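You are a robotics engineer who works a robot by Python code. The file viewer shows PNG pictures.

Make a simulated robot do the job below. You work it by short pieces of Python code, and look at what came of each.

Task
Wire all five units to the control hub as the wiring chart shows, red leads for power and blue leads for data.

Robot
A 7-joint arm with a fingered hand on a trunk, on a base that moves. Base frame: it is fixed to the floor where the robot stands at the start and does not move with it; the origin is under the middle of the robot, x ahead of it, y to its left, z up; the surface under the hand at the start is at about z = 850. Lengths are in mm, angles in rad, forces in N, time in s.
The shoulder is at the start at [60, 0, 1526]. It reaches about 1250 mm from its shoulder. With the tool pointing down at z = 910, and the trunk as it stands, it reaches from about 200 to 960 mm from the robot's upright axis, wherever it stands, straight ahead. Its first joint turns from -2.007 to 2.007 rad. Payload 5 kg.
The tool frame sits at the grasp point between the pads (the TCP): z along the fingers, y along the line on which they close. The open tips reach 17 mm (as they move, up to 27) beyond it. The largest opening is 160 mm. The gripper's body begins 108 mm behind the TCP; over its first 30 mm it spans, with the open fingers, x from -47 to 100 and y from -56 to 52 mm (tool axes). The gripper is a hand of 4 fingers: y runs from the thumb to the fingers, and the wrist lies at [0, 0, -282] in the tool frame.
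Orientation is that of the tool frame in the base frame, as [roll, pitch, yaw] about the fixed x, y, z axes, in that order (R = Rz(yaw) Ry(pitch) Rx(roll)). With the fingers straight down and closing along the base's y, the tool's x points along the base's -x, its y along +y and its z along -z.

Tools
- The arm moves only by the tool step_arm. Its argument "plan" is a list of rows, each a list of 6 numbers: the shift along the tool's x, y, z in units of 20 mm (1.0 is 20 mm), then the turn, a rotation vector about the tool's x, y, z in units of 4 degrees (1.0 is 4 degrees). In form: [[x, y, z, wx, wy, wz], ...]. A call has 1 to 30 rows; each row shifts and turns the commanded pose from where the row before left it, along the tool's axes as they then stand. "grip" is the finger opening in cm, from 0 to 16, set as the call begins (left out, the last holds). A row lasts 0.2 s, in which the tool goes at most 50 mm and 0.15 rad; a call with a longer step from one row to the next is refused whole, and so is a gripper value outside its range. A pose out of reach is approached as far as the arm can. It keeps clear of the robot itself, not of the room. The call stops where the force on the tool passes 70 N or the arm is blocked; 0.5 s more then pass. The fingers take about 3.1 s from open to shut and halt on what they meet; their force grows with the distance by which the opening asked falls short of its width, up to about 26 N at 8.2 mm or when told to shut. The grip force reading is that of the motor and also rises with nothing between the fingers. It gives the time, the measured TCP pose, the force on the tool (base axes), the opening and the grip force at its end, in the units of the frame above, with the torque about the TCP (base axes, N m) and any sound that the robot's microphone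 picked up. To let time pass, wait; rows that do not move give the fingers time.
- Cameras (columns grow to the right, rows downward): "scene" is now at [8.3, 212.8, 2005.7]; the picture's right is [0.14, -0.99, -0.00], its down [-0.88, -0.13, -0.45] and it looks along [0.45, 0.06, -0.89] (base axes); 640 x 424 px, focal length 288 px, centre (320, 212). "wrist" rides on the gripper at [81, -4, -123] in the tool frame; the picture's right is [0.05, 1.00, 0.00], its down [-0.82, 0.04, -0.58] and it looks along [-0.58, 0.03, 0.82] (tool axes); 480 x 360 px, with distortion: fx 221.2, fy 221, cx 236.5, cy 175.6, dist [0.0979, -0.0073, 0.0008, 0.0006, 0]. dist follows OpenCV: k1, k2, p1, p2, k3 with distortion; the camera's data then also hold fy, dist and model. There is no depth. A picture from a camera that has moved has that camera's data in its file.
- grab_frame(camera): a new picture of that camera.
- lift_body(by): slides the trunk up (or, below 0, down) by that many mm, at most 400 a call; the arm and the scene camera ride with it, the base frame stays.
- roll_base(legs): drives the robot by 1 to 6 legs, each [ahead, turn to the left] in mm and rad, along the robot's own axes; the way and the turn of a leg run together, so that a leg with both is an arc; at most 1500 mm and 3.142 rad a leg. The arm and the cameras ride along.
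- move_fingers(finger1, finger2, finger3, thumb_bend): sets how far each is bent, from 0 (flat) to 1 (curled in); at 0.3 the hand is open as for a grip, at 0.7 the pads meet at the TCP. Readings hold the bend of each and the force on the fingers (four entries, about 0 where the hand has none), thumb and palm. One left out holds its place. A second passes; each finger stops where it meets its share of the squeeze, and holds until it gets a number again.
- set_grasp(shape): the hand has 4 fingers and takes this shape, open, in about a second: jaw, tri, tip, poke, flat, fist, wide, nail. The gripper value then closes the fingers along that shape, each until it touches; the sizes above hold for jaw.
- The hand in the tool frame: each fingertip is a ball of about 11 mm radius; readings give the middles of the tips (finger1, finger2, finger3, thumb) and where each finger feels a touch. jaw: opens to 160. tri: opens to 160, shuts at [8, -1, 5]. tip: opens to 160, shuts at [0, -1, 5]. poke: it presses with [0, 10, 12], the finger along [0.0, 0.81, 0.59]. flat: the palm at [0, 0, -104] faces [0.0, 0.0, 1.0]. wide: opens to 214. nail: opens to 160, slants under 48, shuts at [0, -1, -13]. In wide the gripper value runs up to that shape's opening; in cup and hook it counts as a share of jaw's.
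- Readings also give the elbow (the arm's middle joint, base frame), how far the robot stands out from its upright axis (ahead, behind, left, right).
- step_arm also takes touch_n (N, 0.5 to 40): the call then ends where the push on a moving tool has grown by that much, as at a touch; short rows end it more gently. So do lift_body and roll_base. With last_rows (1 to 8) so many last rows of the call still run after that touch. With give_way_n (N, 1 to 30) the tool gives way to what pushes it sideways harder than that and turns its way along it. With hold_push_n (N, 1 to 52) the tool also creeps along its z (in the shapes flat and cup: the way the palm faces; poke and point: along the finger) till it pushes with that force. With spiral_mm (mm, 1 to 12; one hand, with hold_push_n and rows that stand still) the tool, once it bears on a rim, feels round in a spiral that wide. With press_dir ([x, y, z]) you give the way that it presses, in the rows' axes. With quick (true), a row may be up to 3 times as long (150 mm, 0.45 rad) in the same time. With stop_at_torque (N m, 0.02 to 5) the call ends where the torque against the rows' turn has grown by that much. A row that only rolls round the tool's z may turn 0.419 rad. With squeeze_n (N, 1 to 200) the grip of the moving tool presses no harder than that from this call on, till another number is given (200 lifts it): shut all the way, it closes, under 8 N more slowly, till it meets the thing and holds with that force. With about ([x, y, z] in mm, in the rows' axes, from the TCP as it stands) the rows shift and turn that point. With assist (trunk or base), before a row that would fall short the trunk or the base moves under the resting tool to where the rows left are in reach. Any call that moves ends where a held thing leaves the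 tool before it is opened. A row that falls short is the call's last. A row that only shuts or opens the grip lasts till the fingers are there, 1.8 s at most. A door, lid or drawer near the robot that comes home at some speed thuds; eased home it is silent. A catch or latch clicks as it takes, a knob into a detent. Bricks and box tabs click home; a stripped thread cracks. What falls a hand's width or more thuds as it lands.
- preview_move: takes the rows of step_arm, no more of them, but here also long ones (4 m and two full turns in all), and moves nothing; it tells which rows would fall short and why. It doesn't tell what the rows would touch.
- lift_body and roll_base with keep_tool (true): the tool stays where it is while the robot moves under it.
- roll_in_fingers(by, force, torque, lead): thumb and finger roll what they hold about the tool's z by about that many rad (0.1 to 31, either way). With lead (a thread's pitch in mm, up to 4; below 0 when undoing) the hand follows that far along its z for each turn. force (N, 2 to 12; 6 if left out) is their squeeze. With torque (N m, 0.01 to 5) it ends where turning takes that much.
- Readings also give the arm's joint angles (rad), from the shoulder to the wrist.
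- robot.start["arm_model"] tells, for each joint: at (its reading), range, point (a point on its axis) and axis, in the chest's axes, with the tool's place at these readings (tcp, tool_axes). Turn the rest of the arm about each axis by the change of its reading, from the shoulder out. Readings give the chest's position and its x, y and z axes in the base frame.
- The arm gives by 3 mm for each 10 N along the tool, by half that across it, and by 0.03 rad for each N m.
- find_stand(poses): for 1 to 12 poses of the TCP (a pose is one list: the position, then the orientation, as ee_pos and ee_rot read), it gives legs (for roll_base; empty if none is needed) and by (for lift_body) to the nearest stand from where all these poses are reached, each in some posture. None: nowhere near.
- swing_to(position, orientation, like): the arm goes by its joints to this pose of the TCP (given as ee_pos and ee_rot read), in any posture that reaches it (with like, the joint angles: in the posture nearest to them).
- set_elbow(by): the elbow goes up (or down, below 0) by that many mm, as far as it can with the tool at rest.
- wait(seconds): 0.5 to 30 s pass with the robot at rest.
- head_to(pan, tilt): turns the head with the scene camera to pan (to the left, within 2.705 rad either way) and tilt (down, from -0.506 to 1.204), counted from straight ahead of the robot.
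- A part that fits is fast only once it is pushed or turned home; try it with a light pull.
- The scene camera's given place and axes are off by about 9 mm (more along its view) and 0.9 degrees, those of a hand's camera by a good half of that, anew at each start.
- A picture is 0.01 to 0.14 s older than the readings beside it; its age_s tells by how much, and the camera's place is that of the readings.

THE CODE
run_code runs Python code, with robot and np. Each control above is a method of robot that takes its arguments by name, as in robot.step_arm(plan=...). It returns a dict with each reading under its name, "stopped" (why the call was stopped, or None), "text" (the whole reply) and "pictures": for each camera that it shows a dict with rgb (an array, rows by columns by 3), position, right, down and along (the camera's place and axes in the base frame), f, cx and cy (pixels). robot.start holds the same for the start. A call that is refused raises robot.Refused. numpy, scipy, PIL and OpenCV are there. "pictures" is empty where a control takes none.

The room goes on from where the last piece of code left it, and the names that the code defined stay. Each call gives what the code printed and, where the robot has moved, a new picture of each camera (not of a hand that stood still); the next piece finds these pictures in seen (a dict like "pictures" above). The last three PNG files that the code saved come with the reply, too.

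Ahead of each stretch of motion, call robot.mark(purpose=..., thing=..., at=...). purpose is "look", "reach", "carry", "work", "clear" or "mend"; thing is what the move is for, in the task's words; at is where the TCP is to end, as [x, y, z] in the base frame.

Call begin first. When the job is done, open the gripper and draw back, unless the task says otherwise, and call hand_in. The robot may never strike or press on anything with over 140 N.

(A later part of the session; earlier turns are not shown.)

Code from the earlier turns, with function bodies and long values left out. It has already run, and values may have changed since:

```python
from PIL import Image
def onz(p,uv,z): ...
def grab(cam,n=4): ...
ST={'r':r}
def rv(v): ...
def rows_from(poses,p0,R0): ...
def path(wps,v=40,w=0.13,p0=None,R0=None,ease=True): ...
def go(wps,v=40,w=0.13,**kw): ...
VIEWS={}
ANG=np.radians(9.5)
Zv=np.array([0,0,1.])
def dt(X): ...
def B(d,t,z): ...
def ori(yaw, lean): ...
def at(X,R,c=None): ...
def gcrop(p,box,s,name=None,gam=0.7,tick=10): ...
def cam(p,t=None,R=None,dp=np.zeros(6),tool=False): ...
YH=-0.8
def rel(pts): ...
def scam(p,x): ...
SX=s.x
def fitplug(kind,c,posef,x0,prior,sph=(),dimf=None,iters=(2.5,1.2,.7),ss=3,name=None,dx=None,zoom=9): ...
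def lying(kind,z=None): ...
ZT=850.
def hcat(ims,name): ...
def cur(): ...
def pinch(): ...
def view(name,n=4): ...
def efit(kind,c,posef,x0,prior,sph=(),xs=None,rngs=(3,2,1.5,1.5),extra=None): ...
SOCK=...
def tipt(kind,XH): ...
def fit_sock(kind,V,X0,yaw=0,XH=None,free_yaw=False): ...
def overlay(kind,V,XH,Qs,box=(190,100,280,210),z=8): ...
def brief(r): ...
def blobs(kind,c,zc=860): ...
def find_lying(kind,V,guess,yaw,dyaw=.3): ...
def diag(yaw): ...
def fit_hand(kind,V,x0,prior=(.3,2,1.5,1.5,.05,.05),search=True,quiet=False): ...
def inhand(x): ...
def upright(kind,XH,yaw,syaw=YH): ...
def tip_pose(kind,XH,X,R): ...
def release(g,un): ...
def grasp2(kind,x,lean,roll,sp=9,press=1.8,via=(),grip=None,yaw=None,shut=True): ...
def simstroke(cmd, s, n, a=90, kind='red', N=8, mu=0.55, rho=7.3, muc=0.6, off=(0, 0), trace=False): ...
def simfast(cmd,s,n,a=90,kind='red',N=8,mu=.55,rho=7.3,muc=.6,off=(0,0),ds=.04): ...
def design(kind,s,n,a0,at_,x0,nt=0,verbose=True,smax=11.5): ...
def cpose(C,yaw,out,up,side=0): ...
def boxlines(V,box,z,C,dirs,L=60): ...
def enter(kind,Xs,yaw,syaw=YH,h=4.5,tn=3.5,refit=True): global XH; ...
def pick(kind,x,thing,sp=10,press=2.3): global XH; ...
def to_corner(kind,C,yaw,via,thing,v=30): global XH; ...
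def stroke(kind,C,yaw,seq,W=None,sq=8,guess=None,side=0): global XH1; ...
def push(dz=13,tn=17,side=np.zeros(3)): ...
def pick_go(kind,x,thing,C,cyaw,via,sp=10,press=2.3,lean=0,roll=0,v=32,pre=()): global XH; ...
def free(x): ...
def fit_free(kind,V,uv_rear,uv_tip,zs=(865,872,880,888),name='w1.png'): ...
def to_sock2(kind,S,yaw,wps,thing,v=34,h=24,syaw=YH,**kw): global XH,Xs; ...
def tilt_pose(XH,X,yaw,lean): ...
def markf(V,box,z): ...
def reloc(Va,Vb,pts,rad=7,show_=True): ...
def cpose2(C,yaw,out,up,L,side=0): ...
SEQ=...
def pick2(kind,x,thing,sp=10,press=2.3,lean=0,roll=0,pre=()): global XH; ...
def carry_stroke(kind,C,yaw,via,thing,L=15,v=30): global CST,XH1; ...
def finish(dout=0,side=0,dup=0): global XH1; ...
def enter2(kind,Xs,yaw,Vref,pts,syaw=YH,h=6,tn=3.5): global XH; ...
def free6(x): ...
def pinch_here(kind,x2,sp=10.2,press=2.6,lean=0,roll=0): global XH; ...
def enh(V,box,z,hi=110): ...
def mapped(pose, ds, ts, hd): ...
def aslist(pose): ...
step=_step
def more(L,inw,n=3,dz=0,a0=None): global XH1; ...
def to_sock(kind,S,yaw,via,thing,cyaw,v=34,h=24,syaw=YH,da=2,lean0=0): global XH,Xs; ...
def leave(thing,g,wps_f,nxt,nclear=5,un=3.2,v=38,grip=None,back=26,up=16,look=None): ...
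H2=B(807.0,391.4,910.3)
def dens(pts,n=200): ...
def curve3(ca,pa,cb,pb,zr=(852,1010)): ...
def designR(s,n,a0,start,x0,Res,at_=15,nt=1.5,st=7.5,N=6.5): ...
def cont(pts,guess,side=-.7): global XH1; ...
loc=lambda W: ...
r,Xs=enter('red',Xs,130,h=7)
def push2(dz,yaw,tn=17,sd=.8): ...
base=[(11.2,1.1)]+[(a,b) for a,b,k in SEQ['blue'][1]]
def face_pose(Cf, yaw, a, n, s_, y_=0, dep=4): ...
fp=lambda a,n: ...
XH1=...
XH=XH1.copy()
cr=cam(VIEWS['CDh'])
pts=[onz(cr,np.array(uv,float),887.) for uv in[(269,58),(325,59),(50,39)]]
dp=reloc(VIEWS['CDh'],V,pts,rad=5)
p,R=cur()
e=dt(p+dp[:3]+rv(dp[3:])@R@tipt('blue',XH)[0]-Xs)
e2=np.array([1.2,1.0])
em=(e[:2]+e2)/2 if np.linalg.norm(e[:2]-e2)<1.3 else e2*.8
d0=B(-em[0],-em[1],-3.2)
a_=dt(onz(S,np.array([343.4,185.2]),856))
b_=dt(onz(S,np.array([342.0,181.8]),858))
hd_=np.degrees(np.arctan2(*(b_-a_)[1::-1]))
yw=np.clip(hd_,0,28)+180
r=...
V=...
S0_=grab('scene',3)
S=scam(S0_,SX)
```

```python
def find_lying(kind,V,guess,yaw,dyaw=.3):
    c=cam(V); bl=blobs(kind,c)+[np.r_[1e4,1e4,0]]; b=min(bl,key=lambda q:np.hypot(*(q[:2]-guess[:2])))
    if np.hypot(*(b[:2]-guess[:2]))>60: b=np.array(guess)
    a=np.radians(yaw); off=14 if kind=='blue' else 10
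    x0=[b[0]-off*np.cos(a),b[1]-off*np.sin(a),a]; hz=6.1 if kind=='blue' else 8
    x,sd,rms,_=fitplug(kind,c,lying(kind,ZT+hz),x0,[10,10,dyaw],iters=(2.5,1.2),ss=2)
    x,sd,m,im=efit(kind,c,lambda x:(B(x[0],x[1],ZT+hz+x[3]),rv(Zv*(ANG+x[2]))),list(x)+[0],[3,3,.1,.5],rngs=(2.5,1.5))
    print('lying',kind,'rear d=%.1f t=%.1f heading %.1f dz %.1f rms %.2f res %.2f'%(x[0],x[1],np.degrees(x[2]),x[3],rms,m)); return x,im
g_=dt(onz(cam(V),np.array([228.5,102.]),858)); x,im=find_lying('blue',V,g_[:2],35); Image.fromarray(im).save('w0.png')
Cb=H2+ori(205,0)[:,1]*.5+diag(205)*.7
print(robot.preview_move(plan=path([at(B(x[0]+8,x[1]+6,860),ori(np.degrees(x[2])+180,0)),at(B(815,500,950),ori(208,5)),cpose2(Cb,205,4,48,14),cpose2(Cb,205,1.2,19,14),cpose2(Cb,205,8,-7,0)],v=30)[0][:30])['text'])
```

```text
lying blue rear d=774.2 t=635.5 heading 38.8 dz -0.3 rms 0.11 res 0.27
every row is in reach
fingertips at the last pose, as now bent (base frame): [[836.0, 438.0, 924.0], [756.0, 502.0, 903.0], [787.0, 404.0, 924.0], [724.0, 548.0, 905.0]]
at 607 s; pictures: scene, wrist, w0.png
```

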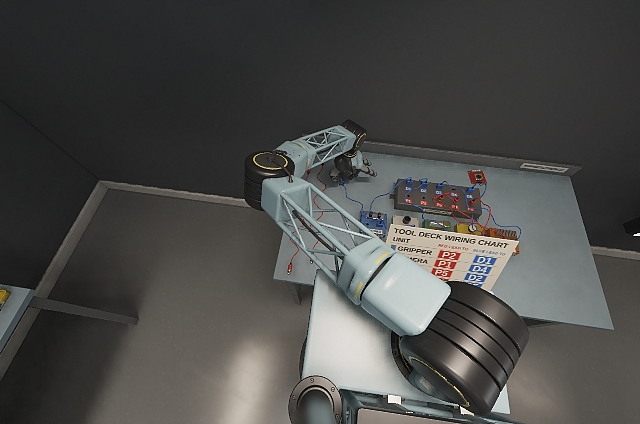

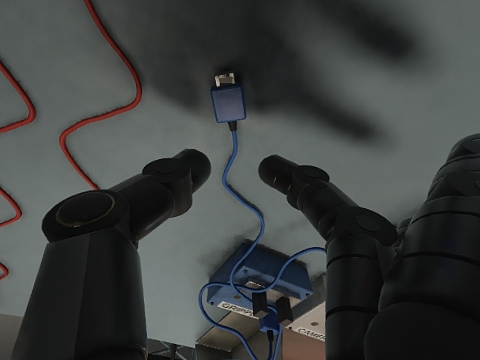

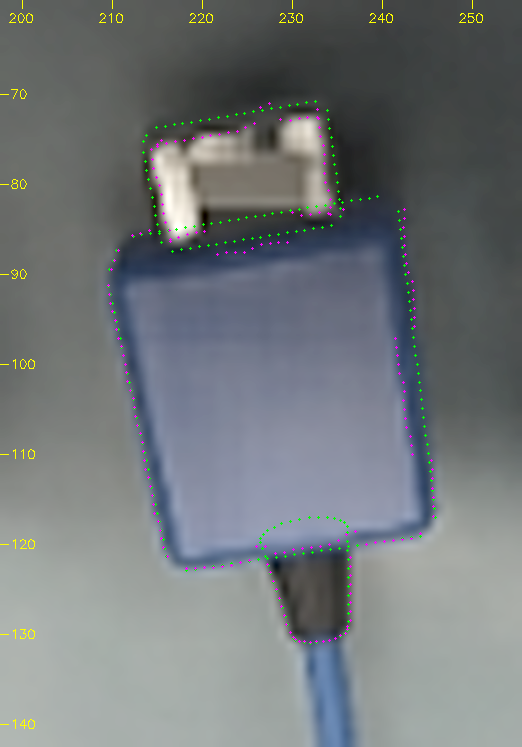

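```python
Cb=H2+ori(202,0)[:,1]*.5+diag(202)*.6
r=pick2('blue',x,"other plug of the camera's blue lead",sp=10.3,press=2.6,roll=.8)
if r: r=carry_stroke('blue',Cb,202,[at(B(815,540,940),ori(210,5))],"other plug of the camera's blue lead",L=14)
```

```text
at [782.09 641.87 871.45] [-0.4, 0.5, -0.5]
lying blue rear d=775.5 t=636.1 heading 38.8 dz 0.3 rms 0.09 res 0.18
corr [1.61 0.41 0.  ]
bench at [783.97 643.67 864.12] [None, None, None, [-1.0, -31.3, 19.2]] True
stopped None | time_s 611.0 | force [-1.4, 0.6, 4.6] | mean force [-1.44, 1.14, 5.84] | opening 22.7 | finger forces [0.0, 21.6, 0.0, 0.0, 26.7, 0.0] | touch [None, [-0.2, 12.4, 4.6], None, [0.6, -15.8, 8.1]] | 
held 88.34459653391016 [10.42  6.33 -0.75] [ 0.33 -0.4 ]
stopped None | time_s 613.8 | force [-0.2, 0.5, 0.2] | opening 22.6 | finger forces [0.0, 22.6, 0.0, 0.0, 22.4, 0.1] | touch [None, [-0.3, 11.5, 5.1], None, [0.0, -14.4, 5.5]] | 
[[30.2, 108.1, -1.4], [0.0, 19.6, 4.8], [-30.1, 94.6, 5.4], [-0.3, -23.6, 2.5]]
at 614 s; pictures: scene, wrist, w0.png
```

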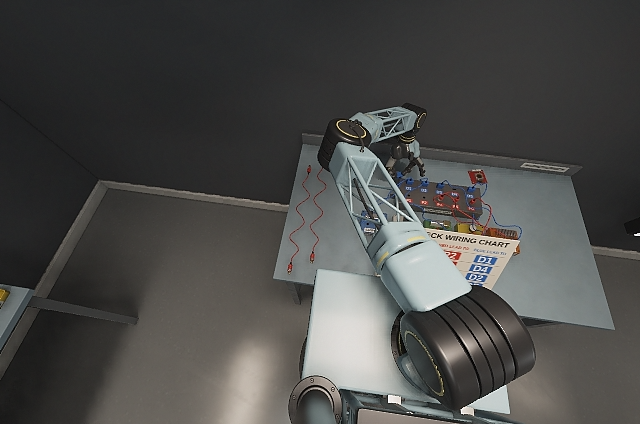

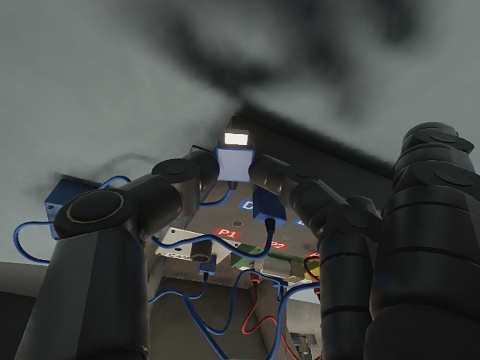

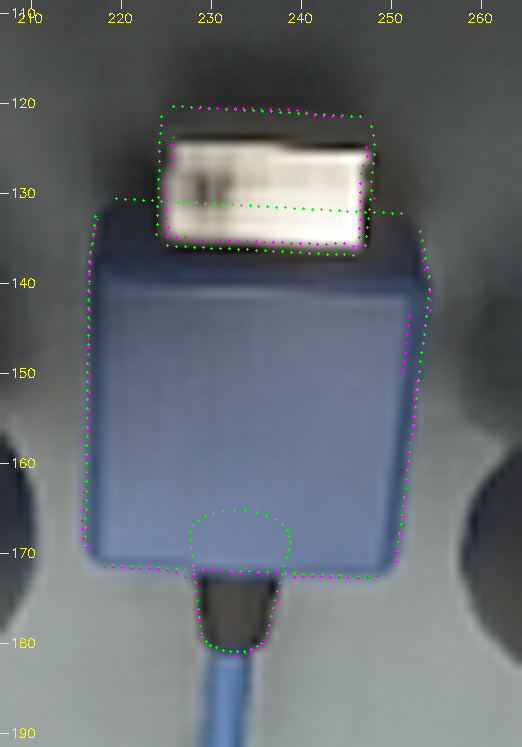

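```python
def stroke1(kind,C,yaw,thing,L=14):
    global XH1,CST
    robot.mark(purpose='work',thing=thing+' (swivel it tip-down in the pinch)',at=[float(v) for v in cpose2(C,yaw,8.5,-4,0)[0]])
    r=step(rows_from([cpose2(C,yaw,a,b,k*L) for a,b,k in SEQ[kind][0]],*cur()),squeeze_n=8); CST=dict(W=ST['want'],C=C,yaw=yaw,L=L,kind=kind,y=XH[3]); brief(r); print(r['fingertips'][1],r['fingertips'][3],r['joint angles'])
    V1=view('c1',3); XH1,im=fit_hand(kind,V1,[1.0 if kind=='red' else .87,XH[1],2.8,XH[3],0,0],prior=(.2,1.5,1.5,1.5,.1,.001 if kind=='red' else .06))
    hcat([gcrop(VIEWS['c0'],(195,105,285,215),6),im,gcrop(V1,(195,105,285,215),6)],'w1.png'); return r
r=stroke1('blue',Cb,202,"other plug of the camera's blue lead")
```

```text
stopped None | time_s 615.4 | force [0.4, 1.4, 2.0] | opening 19.8 | finger forces [0.0, 5.4, 0.0, 0.1, 5.6, 0.0] | touch [None, [-0.3, 12.5, 5.0], None, [-0.7, -14.7, 3.8]] | 
[-0.8, 16.9, 4.6] [0.9, -19.8, 2.7] [-0.552, 1.745, -1.1, 1.307, -1.592, -1.098, -2.731]
in hand a=54.3 s=11.2 n=0.5 y=-0.6 yaw=-1.0 roll=1.1 (sd a 1.2, res 0.20)
at 615 s; pictures: scene, wrist, w1.png
```

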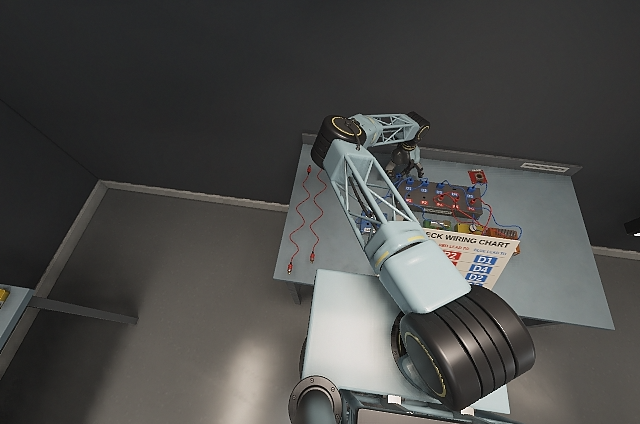

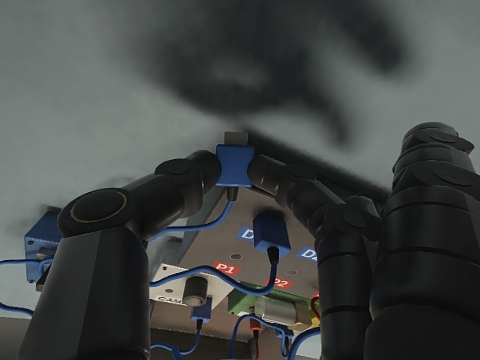

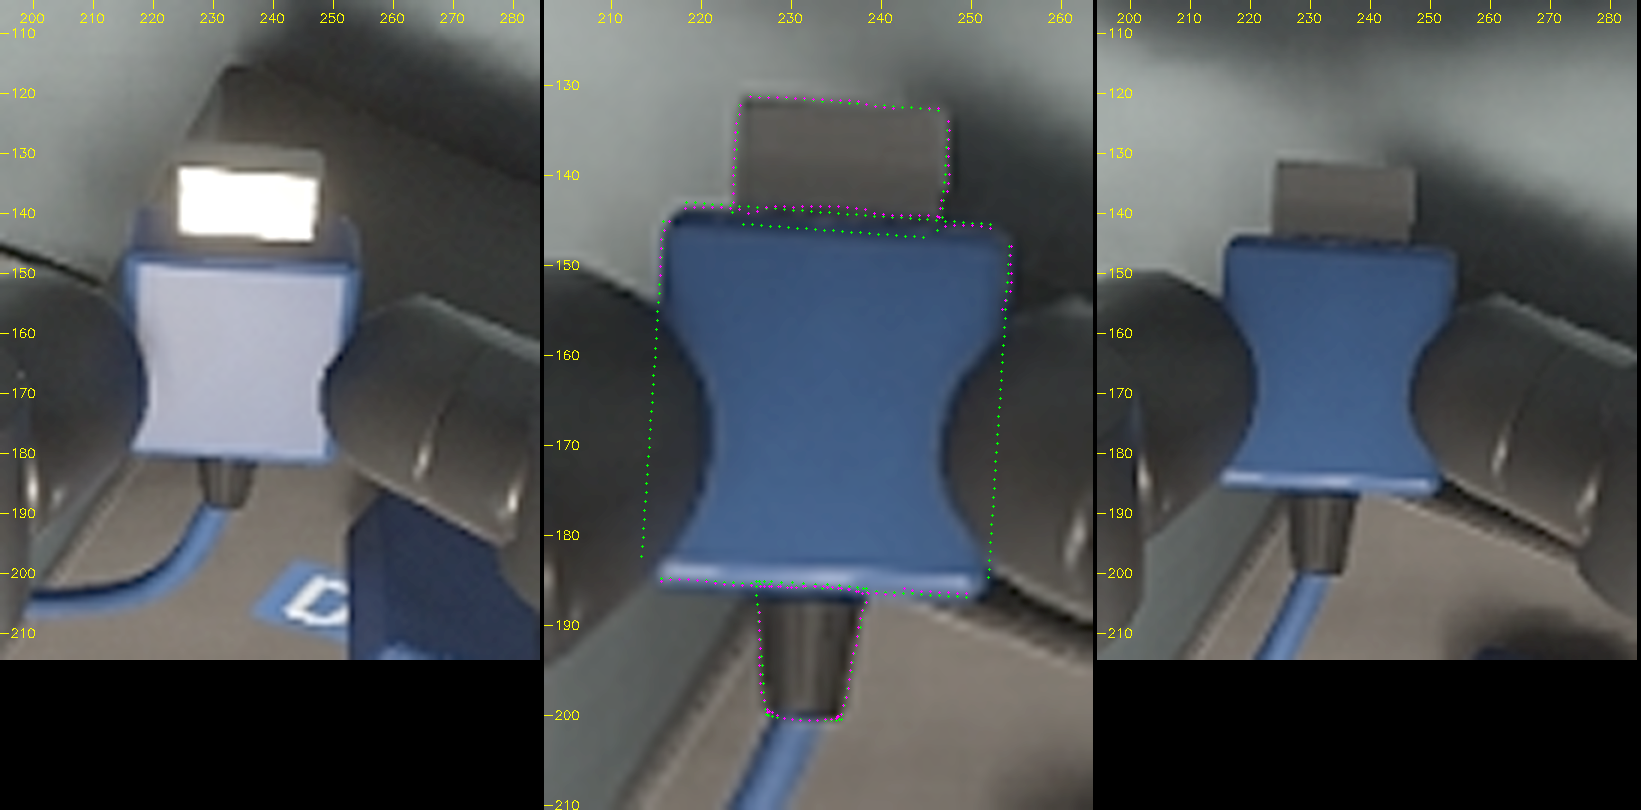

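```python
for dup,do in((0,0),(-1.5,0),(-1.5,.8),(-2.5,.5)):
    cm=[base[0]]+[(a+do*min(1,(i+1)/3),b+dup*(i+1)/4) for i,(a,b) in enumerate(base[1:])]
    print(dup,do,simfast(cm,11.2,.5,54.3,'blue',N=6,off=(-1.3,0)).round(1))
r=finish(dout=.4,dup=-1.6)
```

```text
0 0 [25.5 12.  -2.4  4.3  0.5  3.8]
-1.5 0 [21.3 12.6 -2.5  4.2  0.5  3.5]
-1.5 0.8 [23.  12.7 -2.   4.1  0.5  3.2]
-2.5 0.5 [20.4 12.8 -2.3  4.1  0.5  2.5]
stopped None | time_s 616.5 | force [1.6, 2.9, 2.2] | opening 19.5 | finger forces [0.1, 5.2, 0.0, 0.1, 6.4, 0.0] | touch [None, [-0.4, 11.8, 5.0], None, [-0.1, -14.3, 3.3]] | 
measured P out 8.2 up -8.4 side 2.0
[-0.8, 16.9, 4.6] [0.9, -19.8, 2.7]
in hand a=22.4 s=11.5 n=-1.6 y=-0.4 yaw=-1.5 roll=1.0 (sd a 0.8, res 0.10)
at 617 s; pictures: scene, wrist, w1.png
```

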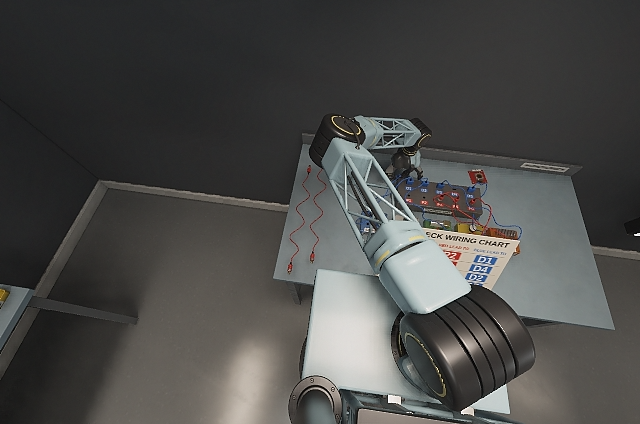

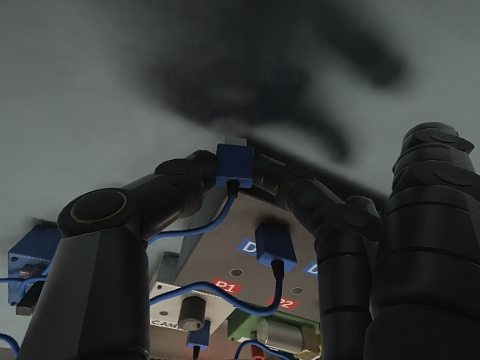

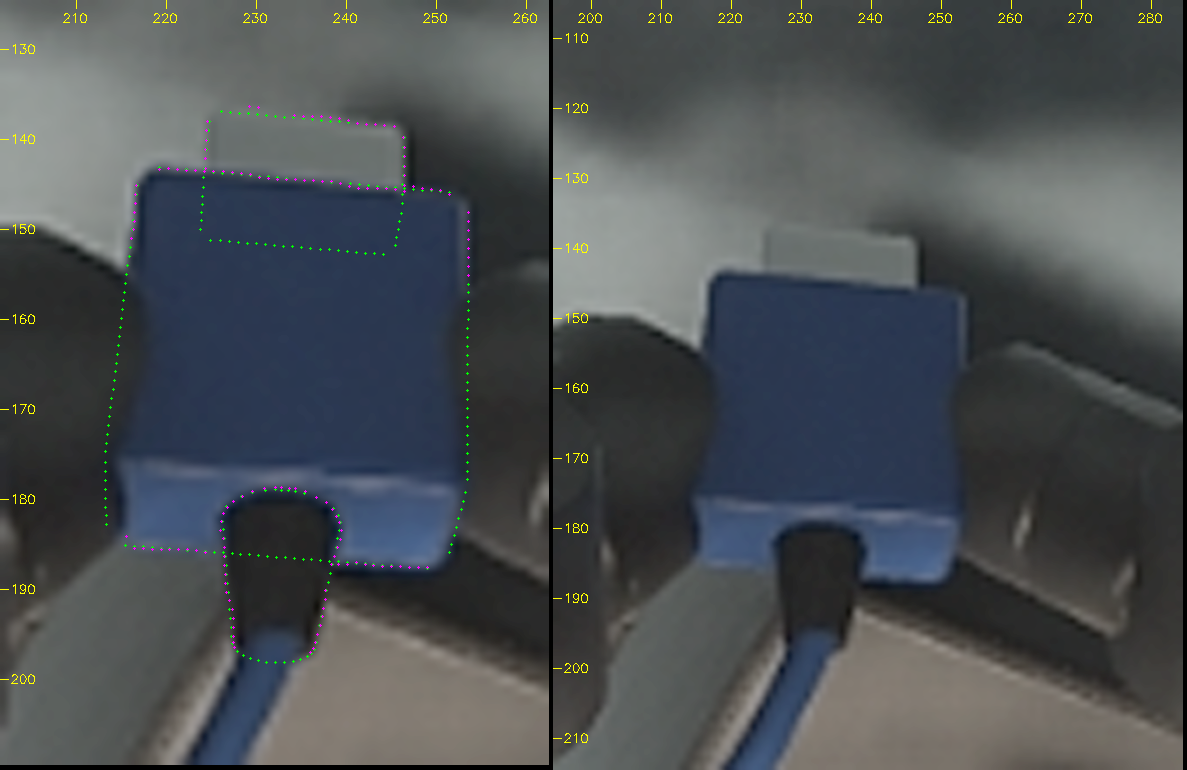

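```python
print(ST['r']['joint angles'],ST['r']["joints allow a turn about the tool's z of"])
p,R=ST['want']; c_=np.array([0,XH1[3],4.4]); P=p+R@c_
t=robot.preview_move(plan=rows_from([at(P,rv(R[:,1]*np.radians(8*k))@R,c_) for k in(.33,.66,1)],p,R))['text']; print(t[:150])
if t.startswith('every row'): r=more(8,.4); print(r['joint angles'])
```

```text
[-0.557, 1.733, -1.059, 1.37, -1.497, -1.037, -2.831] [5.76, -0.175]
every row is in reach
fingertips at the last pose, as now bent (base frame): [[821.0, 445.0, 911.0], [749.0, 508.0, 901.0], [765.0, 426.0, 897.0], [72
stopped None | time_s 617.6 | force [1.0, 1.9, 0.4] | opening 19.3 | finger forces [0.1, 5.2, 0.0, 0.1, 5.5, 0.1] | touch [None, [0.5, 11.7, 5.7], None, [0.5, -14.0, 3.9]] | 
[-0.8, 16.9, 4.6] [0.9, -19.8, 2.7] lean -7.94379651853667
in hand a=18.2 s=10.4 n=-2.3 y=-0.4 yaw=-1.9 roll=1.3 (sd a 0.7, res 0.13)
[-0.586, 1.745, -1.058, 1.473, -1.271, -1.021, -3.004]
at 618 s; pictures: scene, wrist, w1.png
```

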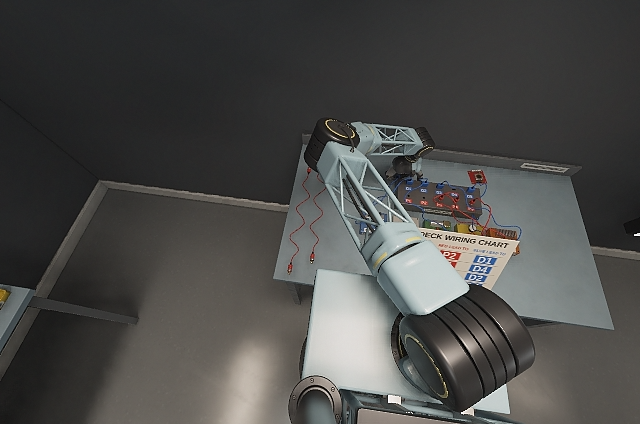

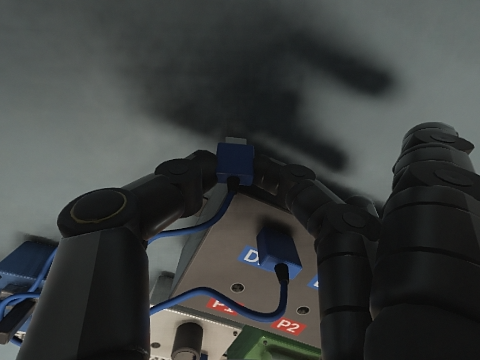

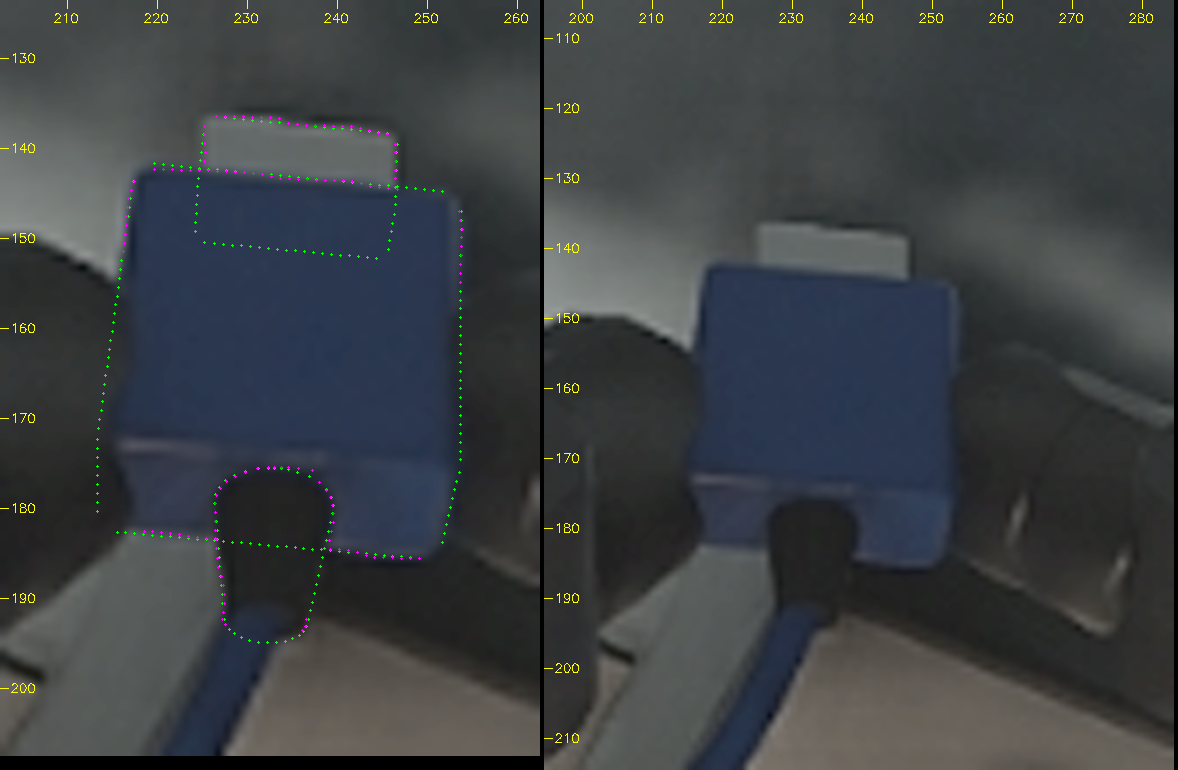

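```python
P0=B(*pinch()); wps=[at(P0+diag(202)*9+Zv*14,ori(199,-3)),at(B(820,400,980),ori(192,2)),at(B(780,385,1120),ori(180,4)),at(B(735,320,1235),ori(172,4))]
t=robot.preview_move(plan=path(wps,v=40)[0][:30])['text']; print(t[:150])
if t.startswith('every row'):
    robot.mark(purpose='carry',thing="camera's blue plug, to D4",at=[float(v) for v in SOCK['D4']+Zv*55])
    r=go(wps,v=40,squeeze_n=200); brief(r); print(r['joint angles'])
    V=view('way',2); gcrop(V,(0,0,480,360),3,'w1.png',gam=.6,tick=40)
    S0_=grab('scene',2); gcrop(S0_,(330,120,530,260),7,'s1.png',gam=.9,tick=10)
```

```text
every row is in reach
fingertips at the last pose, as now bent (base frame): [[705.0, 328.0, 1237.0], [673.0, 417.0, 1232.0], [645.0, 340.0, 1235.0], 
stopped None | time_s 622.8 | force [0.7, -0.5, -0.9] | opening 18.8 | finger forces [0.0, 26.2, 0.0, 0.0, 26.4, 0.1] | touch [None, [0.0, 11.0, 3.8], None, [-0.2, -15.2, 3.8]] | 
[-0.632, 1.384, -1.388, 1.777, -1.778, -1.398, -2.522]
at 624 s; pictures: scene, wrist, w1.png, s1.png
```

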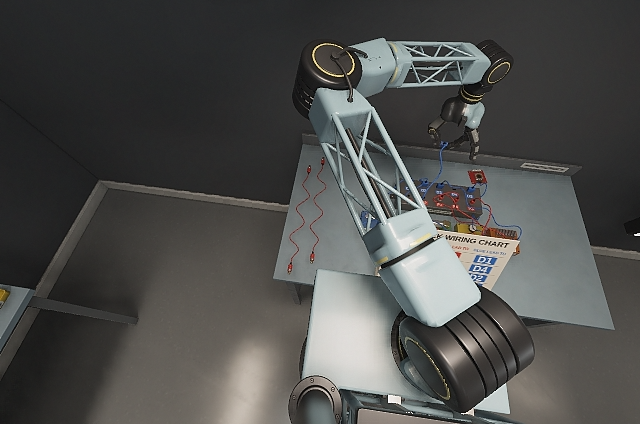

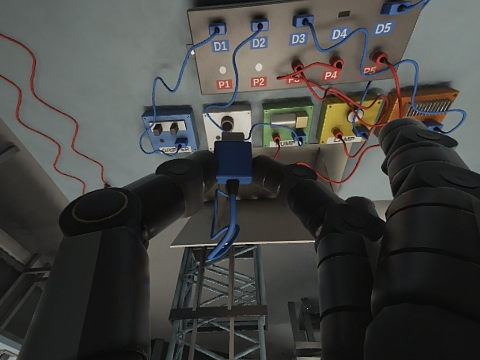

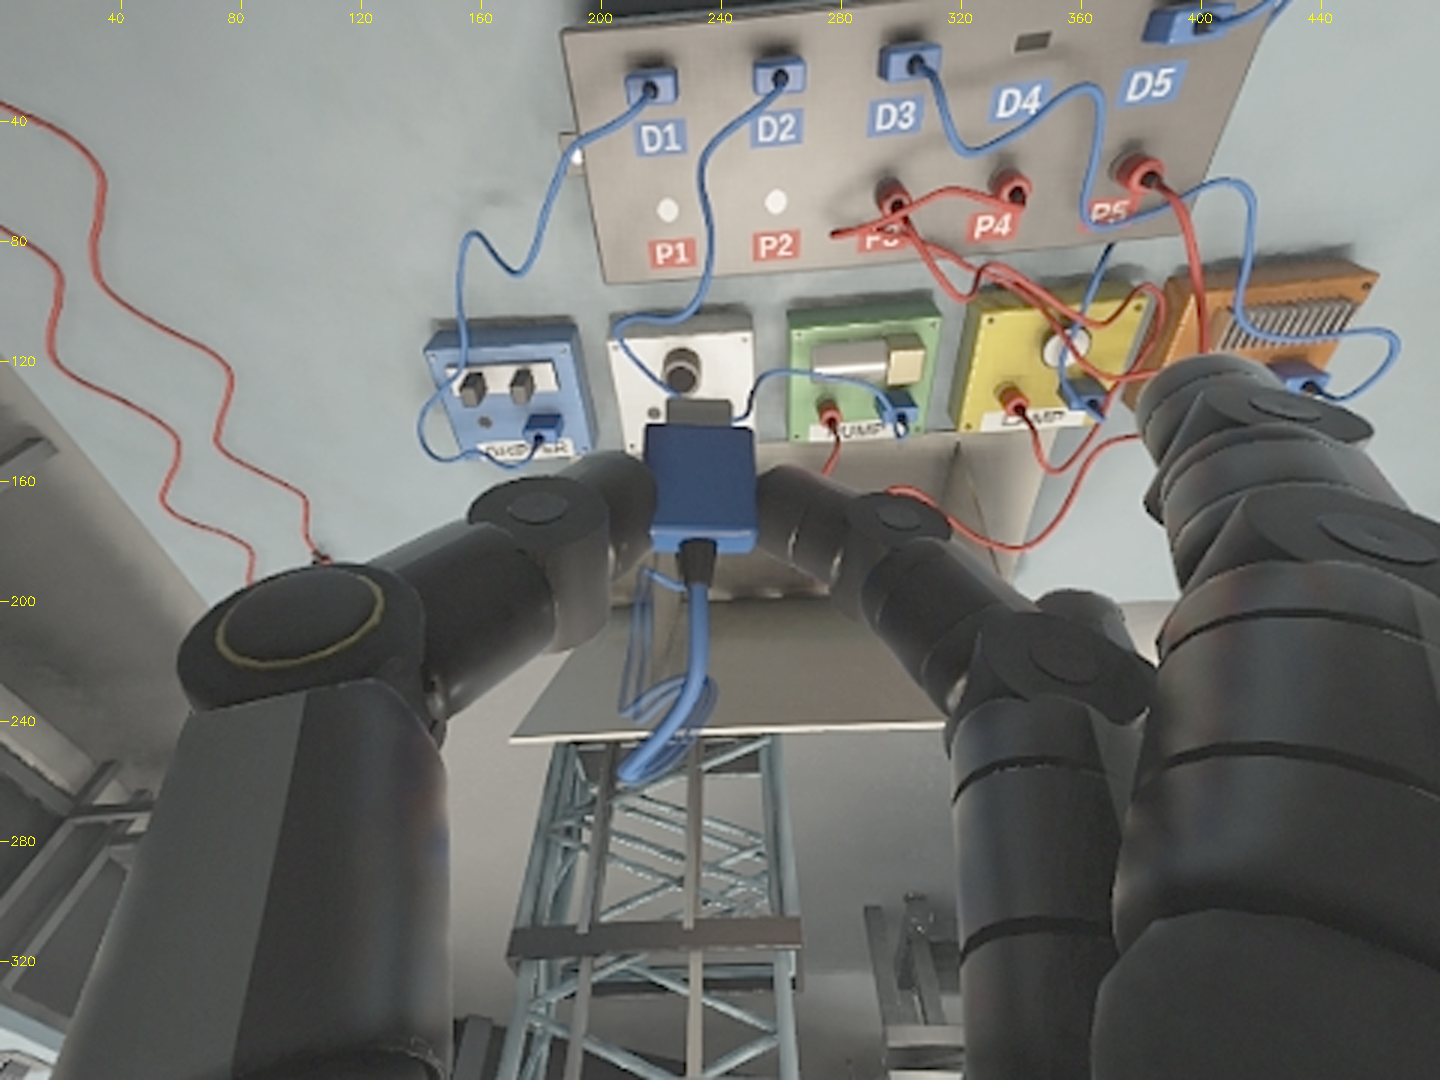

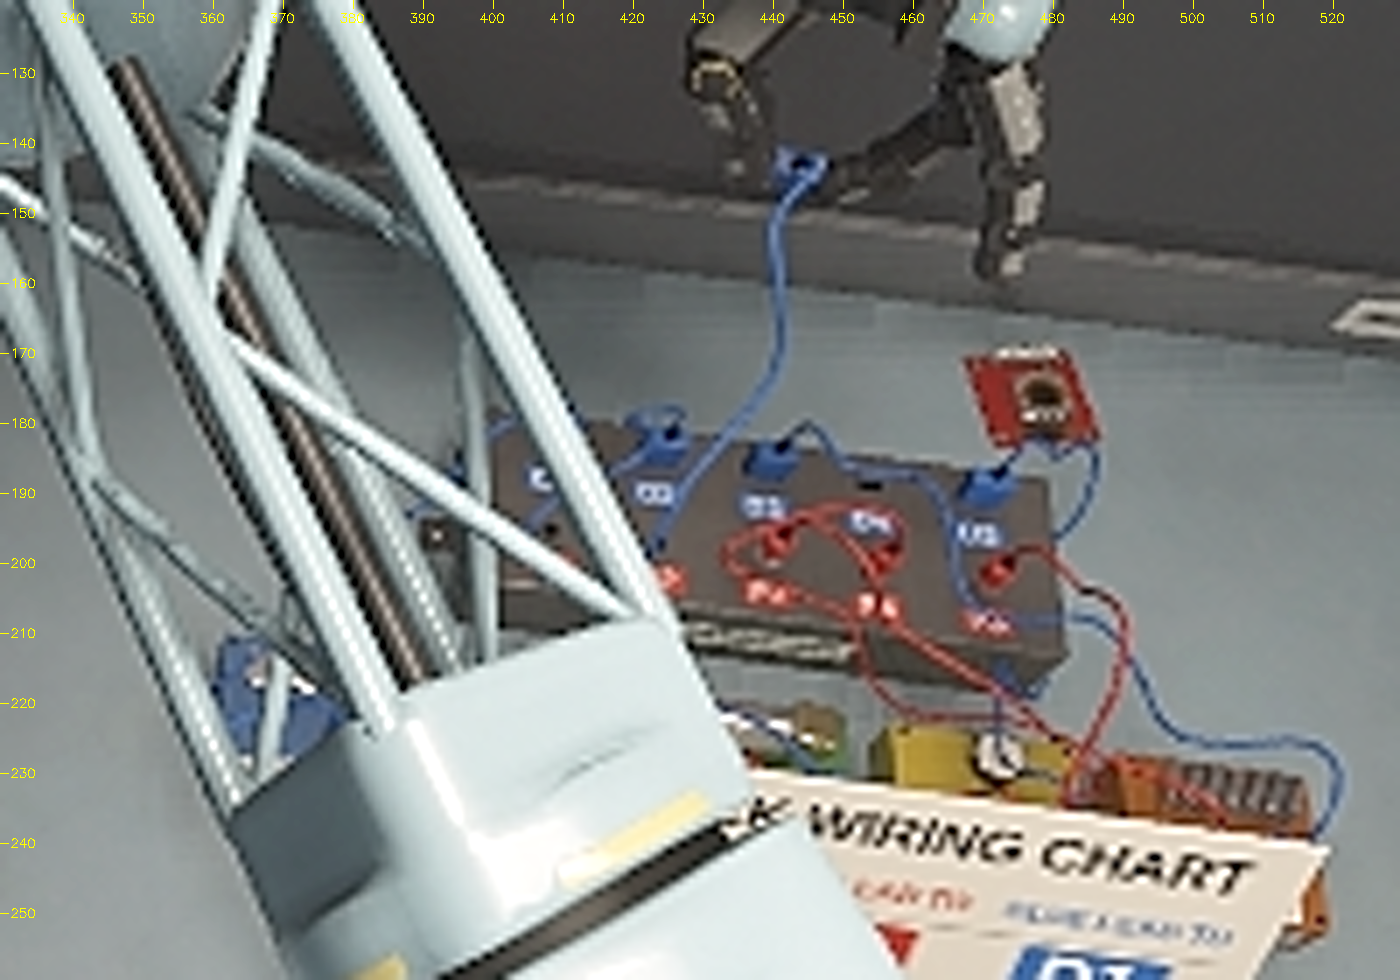

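```python
XH=np.array([np.radians(24),10.,-3,-.8,-.02,.02]); SOCK['D4']=B(779.7,147.0,910.3)
r=to_sock2('blue',SOCK['D4'],180,[at(B(750,165,1190),ori(172,10)),at(B(765,60,1110),ori(175,17)),at(B(779,132,1020),ori(180,23))],"camera's blue plug, to D4",v=42)
```

```text
stopped None | time_s 629.1 | force [-0.3, 1.0, 0.4] | opening 18.8 | finger forces [0.0, 26.1, 0.1, 0.1, 26.2, 0.0] | touch [None, [-0.4, 10.8, 5.5], None, [-0.1, -14.5, 4.5]] | 
[[30.0, 97.5, 4.3], [0.0, 18.0, 6.3], [-29.8, 94.7, 4.4], [0.9, -19.8, 2.7]] [-0.061, 1.808, -1.26, 0.876, -1.878, -1.485, -2.351] [497.8, 517.4, 1394.3]
in hand a=39.6 s=8.7 n=-1.6 y=-1.3 yaw=2.5 roll=0.1 (sd a 0.9, res 0.12)
socket [779.28 145.43 910.3 ] off map [-0.42 -1.57] yaw -1.5 grow -0.12 n 81 score 8.0
at 630 s; pictures: scene, wrist, w1.png
```

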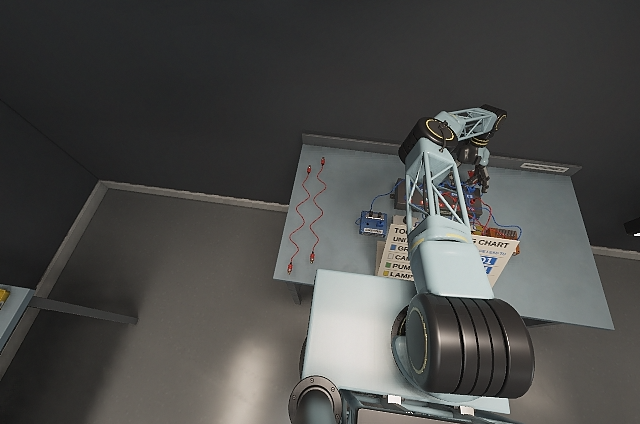

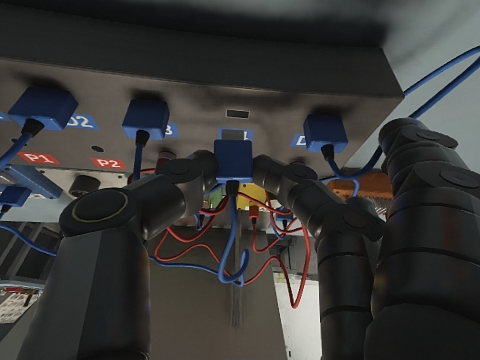

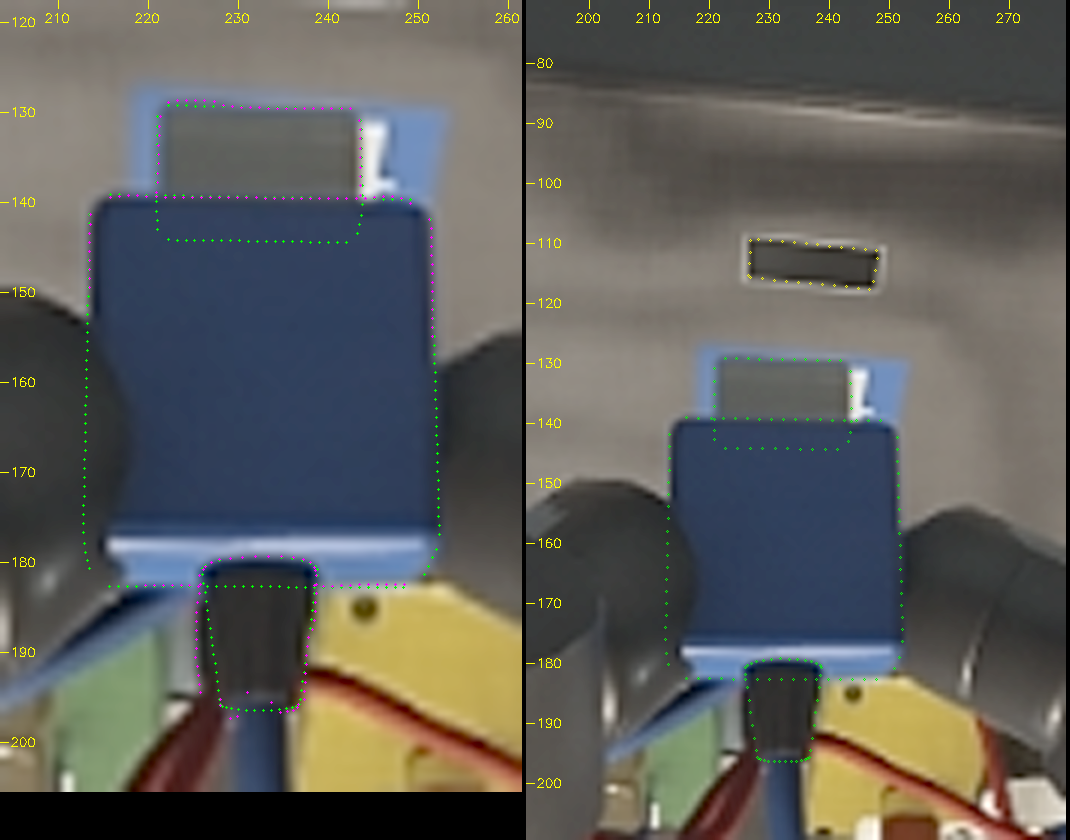

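```python
def Rlean(XH,L,yaw=180): q=XH.copy(); q[0]=np.radians(L); return upright('blue',q,yaw,YH)
R27=Rlean(XH,27)
robot.mark(purpose='work',thing="camera's blue plug into D4",at=[float(v) for v in tip_pose('blue',XH,Xs-Zv*8.7,R27)[0]])
r=go([tip_pose('blue',XH,Xs+B(-1.0,0,7),R27)],v=12); V=view('in0',1)
XH,im=fit_hand('blue',V,XH+[.02,0,0,0,0,0],prior=(.06,.7,.7,1.,.05,.05),search=False); X2,_,Q=fit_sock('blue',V,Xs,YH,XH); brief(r)
p,R=cur(); print('tip-socket',dt(p+R@tipt('blue',XH)[0]-Xs),'axis',dt(R@inhand(XH)[1][:,0]),r['joint angles'])
hcat([overlay('blue',V,XH,Q,(200,105,270,200),8),gcrop(V,(200,105,270,200),8,gam=.55)],'w1.png')
```

```text
in hand a=40.8 s=8.9 n=-1.7 y=-1.3 yaw=2.4 roll=-0.6 (sd a 1.2, res 0.13)
socket [779.49 145.87 910.3 ] off map [0.21 0.44] yaw -0.8 grow -0.03 n 87 score 4.9
stopped None | time_s 630.5 | force [-0.6, -0.1, -1.1] | opening 18.8 | finger forces [0.0, 26.3, 0.0, 0.0, 26.6, 0.0] | touch [None, [-0.2, 11.4, 5.0], None, [-0.1, -15.4, 3.6]] | 
tip-socket [ 0.08 -0.22  7.32] axis [ 0.24 -0.   -0.97] [-0.052, 1.85, -1.286, 0.806, -1.915, -1.496, -2.26]
at 631 s; pictures: scene, wrist, w1.png
```

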